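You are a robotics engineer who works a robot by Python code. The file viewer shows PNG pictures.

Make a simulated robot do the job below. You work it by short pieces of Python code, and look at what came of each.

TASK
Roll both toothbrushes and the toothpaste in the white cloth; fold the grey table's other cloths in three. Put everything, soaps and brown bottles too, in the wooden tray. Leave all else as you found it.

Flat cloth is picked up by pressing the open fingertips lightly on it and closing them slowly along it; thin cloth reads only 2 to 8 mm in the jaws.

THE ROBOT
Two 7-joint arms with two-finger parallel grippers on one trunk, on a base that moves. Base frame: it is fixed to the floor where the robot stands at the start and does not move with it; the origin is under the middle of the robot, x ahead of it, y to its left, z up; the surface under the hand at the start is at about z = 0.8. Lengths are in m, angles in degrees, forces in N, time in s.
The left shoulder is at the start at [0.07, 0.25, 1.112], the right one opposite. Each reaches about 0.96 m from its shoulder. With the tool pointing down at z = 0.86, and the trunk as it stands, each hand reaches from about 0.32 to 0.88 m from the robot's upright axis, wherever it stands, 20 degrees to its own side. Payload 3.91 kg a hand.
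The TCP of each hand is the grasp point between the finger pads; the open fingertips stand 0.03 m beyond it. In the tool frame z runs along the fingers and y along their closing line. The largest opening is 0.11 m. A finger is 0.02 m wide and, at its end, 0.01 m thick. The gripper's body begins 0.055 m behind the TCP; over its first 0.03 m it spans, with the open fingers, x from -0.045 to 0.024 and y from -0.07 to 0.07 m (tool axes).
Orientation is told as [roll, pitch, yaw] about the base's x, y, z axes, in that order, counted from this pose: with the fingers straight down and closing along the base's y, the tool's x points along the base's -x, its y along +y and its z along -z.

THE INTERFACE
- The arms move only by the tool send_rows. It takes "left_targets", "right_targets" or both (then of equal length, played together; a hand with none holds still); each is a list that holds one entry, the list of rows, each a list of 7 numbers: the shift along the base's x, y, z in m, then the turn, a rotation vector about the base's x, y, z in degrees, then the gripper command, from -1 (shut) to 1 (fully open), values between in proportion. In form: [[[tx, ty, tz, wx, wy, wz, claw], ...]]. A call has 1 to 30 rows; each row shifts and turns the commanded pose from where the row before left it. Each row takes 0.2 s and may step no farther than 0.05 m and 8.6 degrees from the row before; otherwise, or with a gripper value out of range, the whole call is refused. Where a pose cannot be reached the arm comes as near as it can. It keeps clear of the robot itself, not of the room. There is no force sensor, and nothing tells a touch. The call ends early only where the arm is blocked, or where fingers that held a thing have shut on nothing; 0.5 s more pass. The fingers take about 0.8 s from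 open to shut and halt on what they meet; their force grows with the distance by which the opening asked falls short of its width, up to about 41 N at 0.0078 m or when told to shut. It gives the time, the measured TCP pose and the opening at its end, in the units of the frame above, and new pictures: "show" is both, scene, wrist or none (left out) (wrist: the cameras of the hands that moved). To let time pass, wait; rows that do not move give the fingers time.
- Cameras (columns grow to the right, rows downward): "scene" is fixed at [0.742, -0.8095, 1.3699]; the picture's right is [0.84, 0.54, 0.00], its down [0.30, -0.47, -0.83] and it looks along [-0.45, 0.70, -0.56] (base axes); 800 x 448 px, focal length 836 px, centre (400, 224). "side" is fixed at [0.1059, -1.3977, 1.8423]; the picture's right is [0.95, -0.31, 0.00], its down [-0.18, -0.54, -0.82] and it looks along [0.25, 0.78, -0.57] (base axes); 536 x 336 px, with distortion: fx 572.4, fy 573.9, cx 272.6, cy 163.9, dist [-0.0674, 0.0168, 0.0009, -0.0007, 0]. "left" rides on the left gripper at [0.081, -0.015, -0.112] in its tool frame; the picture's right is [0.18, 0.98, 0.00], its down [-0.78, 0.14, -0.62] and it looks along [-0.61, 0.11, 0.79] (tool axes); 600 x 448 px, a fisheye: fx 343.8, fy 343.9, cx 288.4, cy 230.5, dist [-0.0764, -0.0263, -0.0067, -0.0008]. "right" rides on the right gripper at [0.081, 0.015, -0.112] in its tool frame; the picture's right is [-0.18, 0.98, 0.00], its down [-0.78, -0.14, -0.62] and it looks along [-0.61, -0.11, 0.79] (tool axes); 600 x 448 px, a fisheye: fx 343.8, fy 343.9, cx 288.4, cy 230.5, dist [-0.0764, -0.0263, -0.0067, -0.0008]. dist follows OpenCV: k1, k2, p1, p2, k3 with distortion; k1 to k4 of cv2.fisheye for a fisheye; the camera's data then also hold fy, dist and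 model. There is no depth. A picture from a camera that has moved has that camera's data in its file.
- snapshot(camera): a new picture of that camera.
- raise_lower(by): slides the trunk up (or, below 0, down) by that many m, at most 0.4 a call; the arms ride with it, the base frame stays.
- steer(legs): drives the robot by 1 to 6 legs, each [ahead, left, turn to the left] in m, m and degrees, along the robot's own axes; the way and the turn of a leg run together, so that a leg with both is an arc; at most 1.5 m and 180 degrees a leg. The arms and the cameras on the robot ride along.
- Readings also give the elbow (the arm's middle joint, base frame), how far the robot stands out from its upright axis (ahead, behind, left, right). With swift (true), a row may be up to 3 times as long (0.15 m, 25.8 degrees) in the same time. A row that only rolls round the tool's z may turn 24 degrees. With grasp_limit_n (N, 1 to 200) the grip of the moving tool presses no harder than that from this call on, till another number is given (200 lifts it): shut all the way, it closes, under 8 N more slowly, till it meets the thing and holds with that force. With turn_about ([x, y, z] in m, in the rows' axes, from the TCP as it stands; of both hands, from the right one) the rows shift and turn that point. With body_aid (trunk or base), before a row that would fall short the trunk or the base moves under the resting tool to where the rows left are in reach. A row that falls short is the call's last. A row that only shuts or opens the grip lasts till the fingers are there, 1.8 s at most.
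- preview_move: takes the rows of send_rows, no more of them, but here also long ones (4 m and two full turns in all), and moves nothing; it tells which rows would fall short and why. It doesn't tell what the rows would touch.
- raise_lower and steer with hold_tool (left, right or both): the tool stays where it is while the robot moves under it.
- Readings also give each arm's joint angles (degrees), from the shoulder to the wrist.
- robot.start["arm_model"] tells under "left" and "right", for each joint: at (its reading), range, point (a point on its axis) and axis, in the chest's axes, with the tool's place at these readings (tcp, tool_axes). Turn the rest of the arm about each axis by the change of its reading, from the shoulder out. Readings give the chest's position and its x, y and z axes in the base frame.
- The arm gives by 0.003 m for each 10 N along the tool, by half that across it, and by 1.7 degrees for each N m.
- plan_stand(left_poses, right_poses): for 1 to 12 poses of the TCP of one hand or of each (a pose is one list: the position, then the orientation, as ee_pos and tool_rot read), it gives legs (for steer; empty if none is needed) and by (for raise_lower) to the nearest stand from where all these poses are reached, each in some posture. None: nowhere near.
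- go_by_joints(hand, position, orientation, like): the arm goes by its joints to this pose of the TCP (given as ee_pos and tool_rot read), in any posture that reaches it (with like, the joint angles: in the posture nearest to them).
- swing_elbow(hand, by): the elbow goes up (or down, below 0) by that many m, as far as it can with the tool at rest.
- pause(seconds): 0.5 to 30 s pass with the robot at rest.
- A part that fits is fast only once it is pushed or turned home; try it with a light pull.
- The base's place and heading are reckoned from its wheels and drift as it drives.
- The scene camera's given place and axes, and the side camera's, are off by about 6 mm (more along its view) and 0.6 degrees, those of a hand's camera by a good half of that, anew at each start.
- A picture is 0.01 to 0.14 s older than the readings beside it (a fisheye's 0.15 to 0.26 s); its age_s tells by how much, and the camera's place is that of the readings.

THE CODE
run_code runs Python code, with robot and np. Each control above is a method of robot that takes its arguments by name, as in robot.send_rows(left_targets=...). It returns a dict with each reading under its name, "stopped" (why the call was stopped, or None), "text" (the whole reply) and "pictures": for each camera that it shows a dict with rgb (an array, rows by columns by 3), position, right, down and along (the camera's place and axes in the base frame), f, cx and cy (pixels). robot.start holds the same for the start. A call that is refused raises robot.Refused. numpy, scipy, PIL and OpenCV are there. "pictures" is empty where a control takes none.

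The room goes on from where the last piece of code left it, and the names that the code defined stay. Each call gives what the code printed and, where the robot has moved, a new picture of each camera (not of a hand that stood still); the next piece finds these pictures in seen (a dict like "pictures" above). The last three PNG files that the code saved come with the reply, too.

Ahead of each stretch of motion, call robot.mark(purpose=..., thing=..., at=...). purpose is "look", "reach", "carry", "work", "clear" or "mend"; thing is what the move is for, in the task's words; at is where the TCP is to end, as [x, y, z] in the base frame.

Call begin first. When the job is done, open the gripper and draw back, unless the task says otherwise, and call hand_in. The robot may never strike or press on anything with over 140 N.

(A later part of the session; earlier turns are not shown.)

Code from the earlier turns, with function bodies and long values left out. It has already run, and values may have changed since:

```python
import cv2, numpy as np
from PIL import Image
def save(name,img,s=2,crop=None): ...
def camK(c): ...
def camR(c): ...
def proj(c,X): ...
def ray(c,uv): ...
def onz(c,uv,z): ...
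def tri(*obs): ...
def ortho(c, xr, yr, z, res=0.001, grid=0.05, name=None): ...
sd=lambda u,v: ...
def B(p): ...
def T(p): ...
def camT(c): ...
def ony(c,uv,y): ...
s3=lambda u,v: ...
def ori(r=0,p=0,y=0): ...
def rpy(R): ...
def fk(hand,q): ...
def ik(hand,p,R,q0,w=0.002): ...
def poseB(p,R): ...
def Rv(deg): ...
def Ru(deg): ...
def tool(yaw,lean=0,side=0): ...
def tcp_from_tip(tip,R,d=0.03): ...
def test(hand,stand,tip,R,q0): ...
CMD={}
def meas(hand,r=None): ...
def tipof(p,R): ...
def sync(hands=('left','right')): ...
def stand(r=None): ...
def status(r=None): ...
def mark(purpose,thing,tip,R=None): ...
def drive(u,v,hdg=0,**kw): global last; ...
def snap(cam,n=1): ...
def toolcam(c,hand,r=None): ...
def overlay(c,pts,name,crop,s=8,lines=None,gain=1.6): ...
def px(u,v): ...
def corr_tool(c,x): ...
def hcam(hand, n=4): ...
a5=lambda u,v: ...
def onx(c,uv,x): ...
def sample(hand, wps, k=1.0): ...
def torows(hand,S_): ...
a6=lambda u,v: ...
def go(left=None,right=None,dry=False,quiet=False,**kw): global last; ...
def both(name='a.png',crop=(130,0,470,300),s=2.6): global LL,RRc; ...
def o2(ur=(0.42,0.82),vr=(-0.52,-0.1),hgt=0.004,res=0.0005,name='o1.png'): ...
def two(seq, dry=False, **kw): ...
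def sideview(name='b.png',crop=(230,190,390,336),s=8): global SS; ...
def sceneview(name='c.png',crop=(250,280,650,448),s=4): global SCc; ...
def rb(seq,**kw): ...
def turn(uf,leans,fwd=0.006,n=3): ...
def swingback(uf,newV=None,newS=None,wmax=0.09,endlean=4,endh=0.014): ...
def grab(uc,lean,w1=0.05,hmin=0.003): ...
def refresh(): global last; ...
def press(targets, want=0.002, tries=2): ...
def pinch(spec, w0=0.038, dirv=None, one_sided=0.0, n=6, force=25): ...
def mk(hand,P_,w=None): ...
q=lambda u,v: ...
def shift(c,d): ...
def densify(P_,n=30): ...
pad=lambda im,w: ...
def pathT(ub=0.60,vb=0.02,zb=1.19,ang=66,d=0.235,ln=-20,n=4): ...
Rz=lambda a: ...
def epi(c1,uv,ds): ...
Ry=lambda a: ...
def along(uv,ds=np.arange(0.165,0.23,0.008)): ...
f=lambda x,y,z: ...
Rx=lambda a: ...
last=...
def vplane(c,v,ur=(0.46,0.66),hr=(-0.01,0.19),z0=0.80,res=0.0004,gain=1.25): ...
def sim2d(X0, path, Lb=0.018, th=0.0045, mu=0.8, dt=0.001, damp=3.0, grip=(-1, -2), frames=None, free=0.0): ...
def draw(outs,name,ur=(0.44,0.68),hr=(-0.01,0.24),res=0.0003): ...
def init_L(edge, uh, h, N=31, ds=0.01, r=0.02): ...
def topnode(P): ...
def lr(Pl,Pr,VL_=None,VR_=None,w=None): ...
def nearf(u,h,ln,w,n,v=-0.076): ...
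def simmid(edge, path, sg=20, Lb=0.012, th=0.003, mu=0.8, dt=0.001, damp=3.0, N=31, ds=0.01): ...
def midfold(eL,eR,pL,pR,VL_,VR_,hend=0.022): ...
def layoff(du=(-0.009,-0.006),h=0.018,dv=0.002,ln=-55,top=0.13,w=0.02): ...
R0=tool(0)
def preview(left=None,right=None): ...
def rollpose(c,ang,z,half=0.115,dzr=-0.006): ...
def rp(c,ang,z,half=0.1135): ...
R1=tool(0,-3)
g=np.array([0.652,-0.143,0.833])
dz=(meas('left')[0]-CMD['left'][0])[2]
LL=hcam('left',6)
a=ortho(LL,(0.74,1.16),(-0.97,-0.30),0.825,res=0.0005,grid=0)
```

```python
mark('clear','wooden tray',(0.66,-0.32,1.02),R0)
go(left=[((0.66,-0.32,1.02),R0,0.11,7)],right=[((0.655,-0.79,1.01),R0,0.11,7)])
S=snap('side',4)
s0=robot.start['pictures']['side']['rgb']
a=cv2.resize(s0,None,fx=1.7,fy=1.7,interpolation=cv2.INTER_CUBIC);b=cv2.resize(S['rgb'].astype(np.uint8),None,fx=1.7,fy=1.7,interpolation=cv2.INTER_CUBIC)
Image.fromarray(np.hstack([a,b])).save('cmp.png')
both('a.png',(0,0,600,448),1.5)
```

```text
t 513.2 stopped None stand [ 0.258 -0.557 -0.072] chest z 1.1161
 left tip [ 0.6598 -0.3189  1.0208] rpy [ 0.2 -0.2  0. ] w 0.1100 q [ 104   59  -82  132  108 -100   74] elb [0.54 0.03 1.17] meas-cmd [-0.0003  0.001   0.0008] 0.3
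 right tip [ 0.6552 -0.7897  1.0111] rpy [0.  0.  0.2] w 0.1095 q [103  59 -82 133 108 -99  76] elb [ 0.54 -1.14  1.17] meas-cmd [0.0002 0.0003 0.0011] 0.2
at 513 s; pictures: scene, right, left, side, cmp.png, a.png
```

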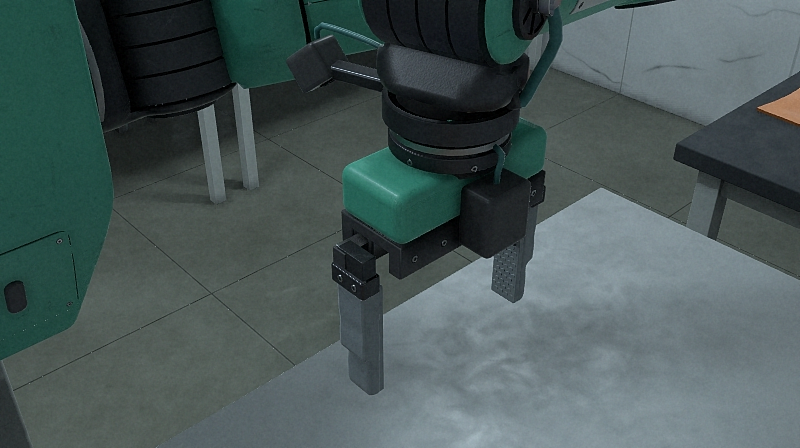

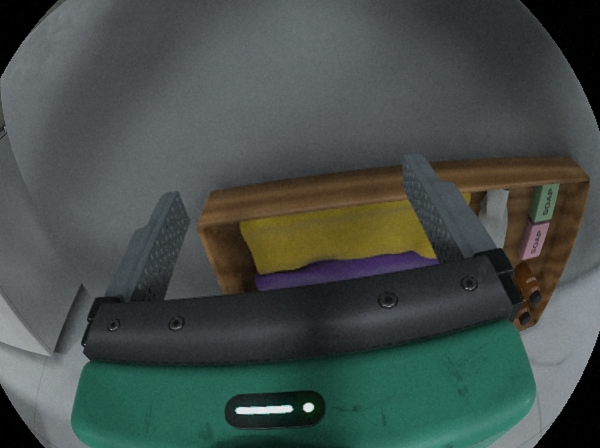

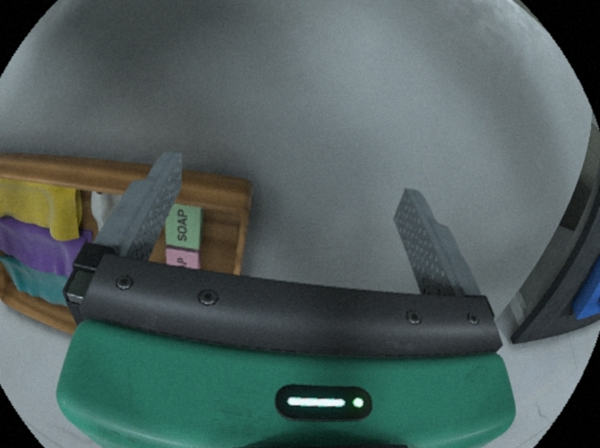

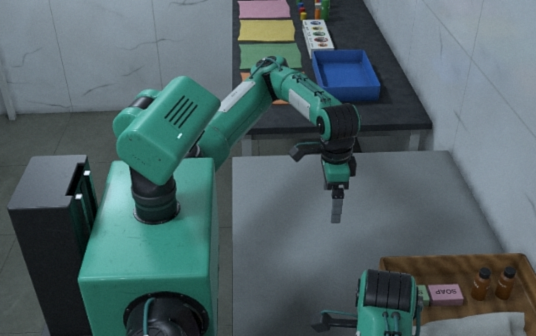

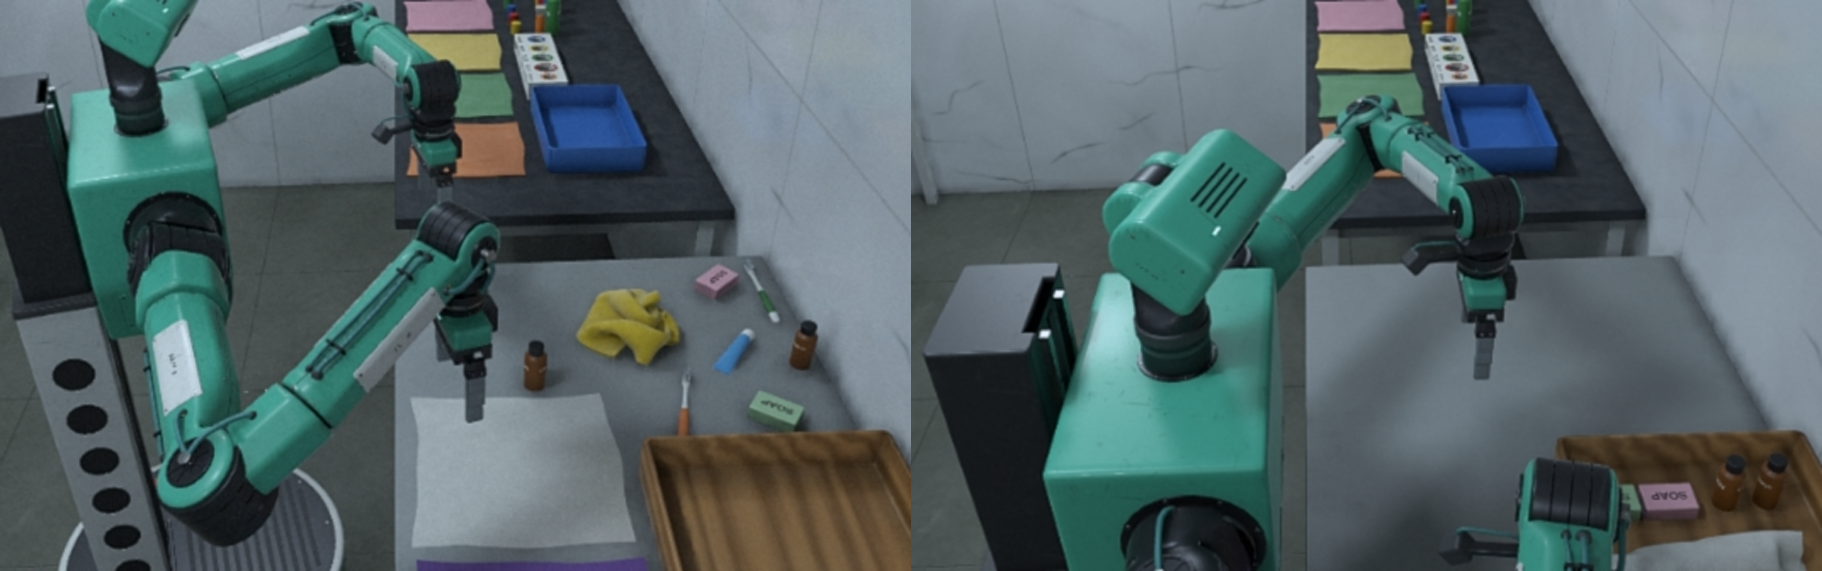

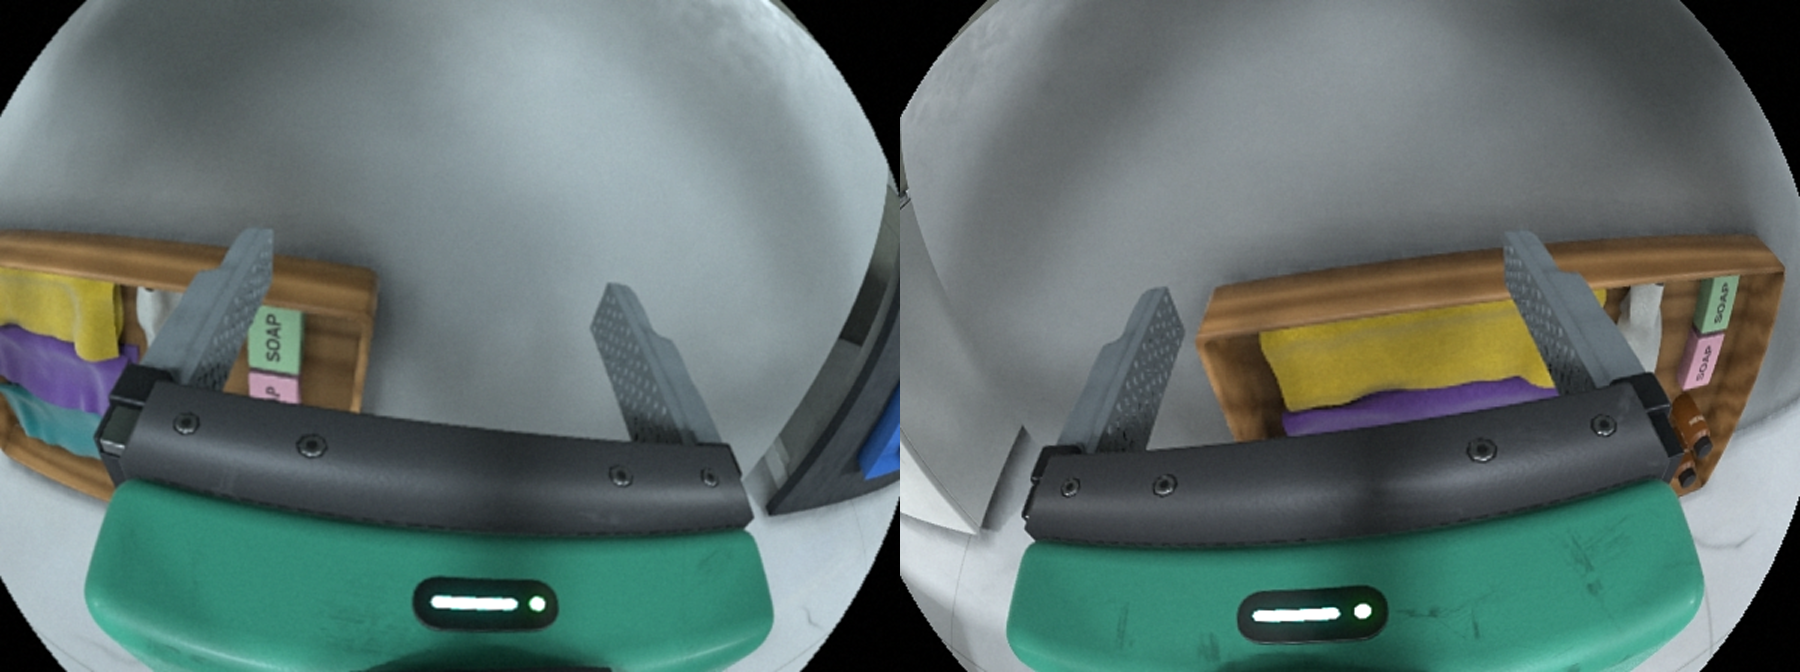

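Request:
hand_in()

```text
Handed in.
```

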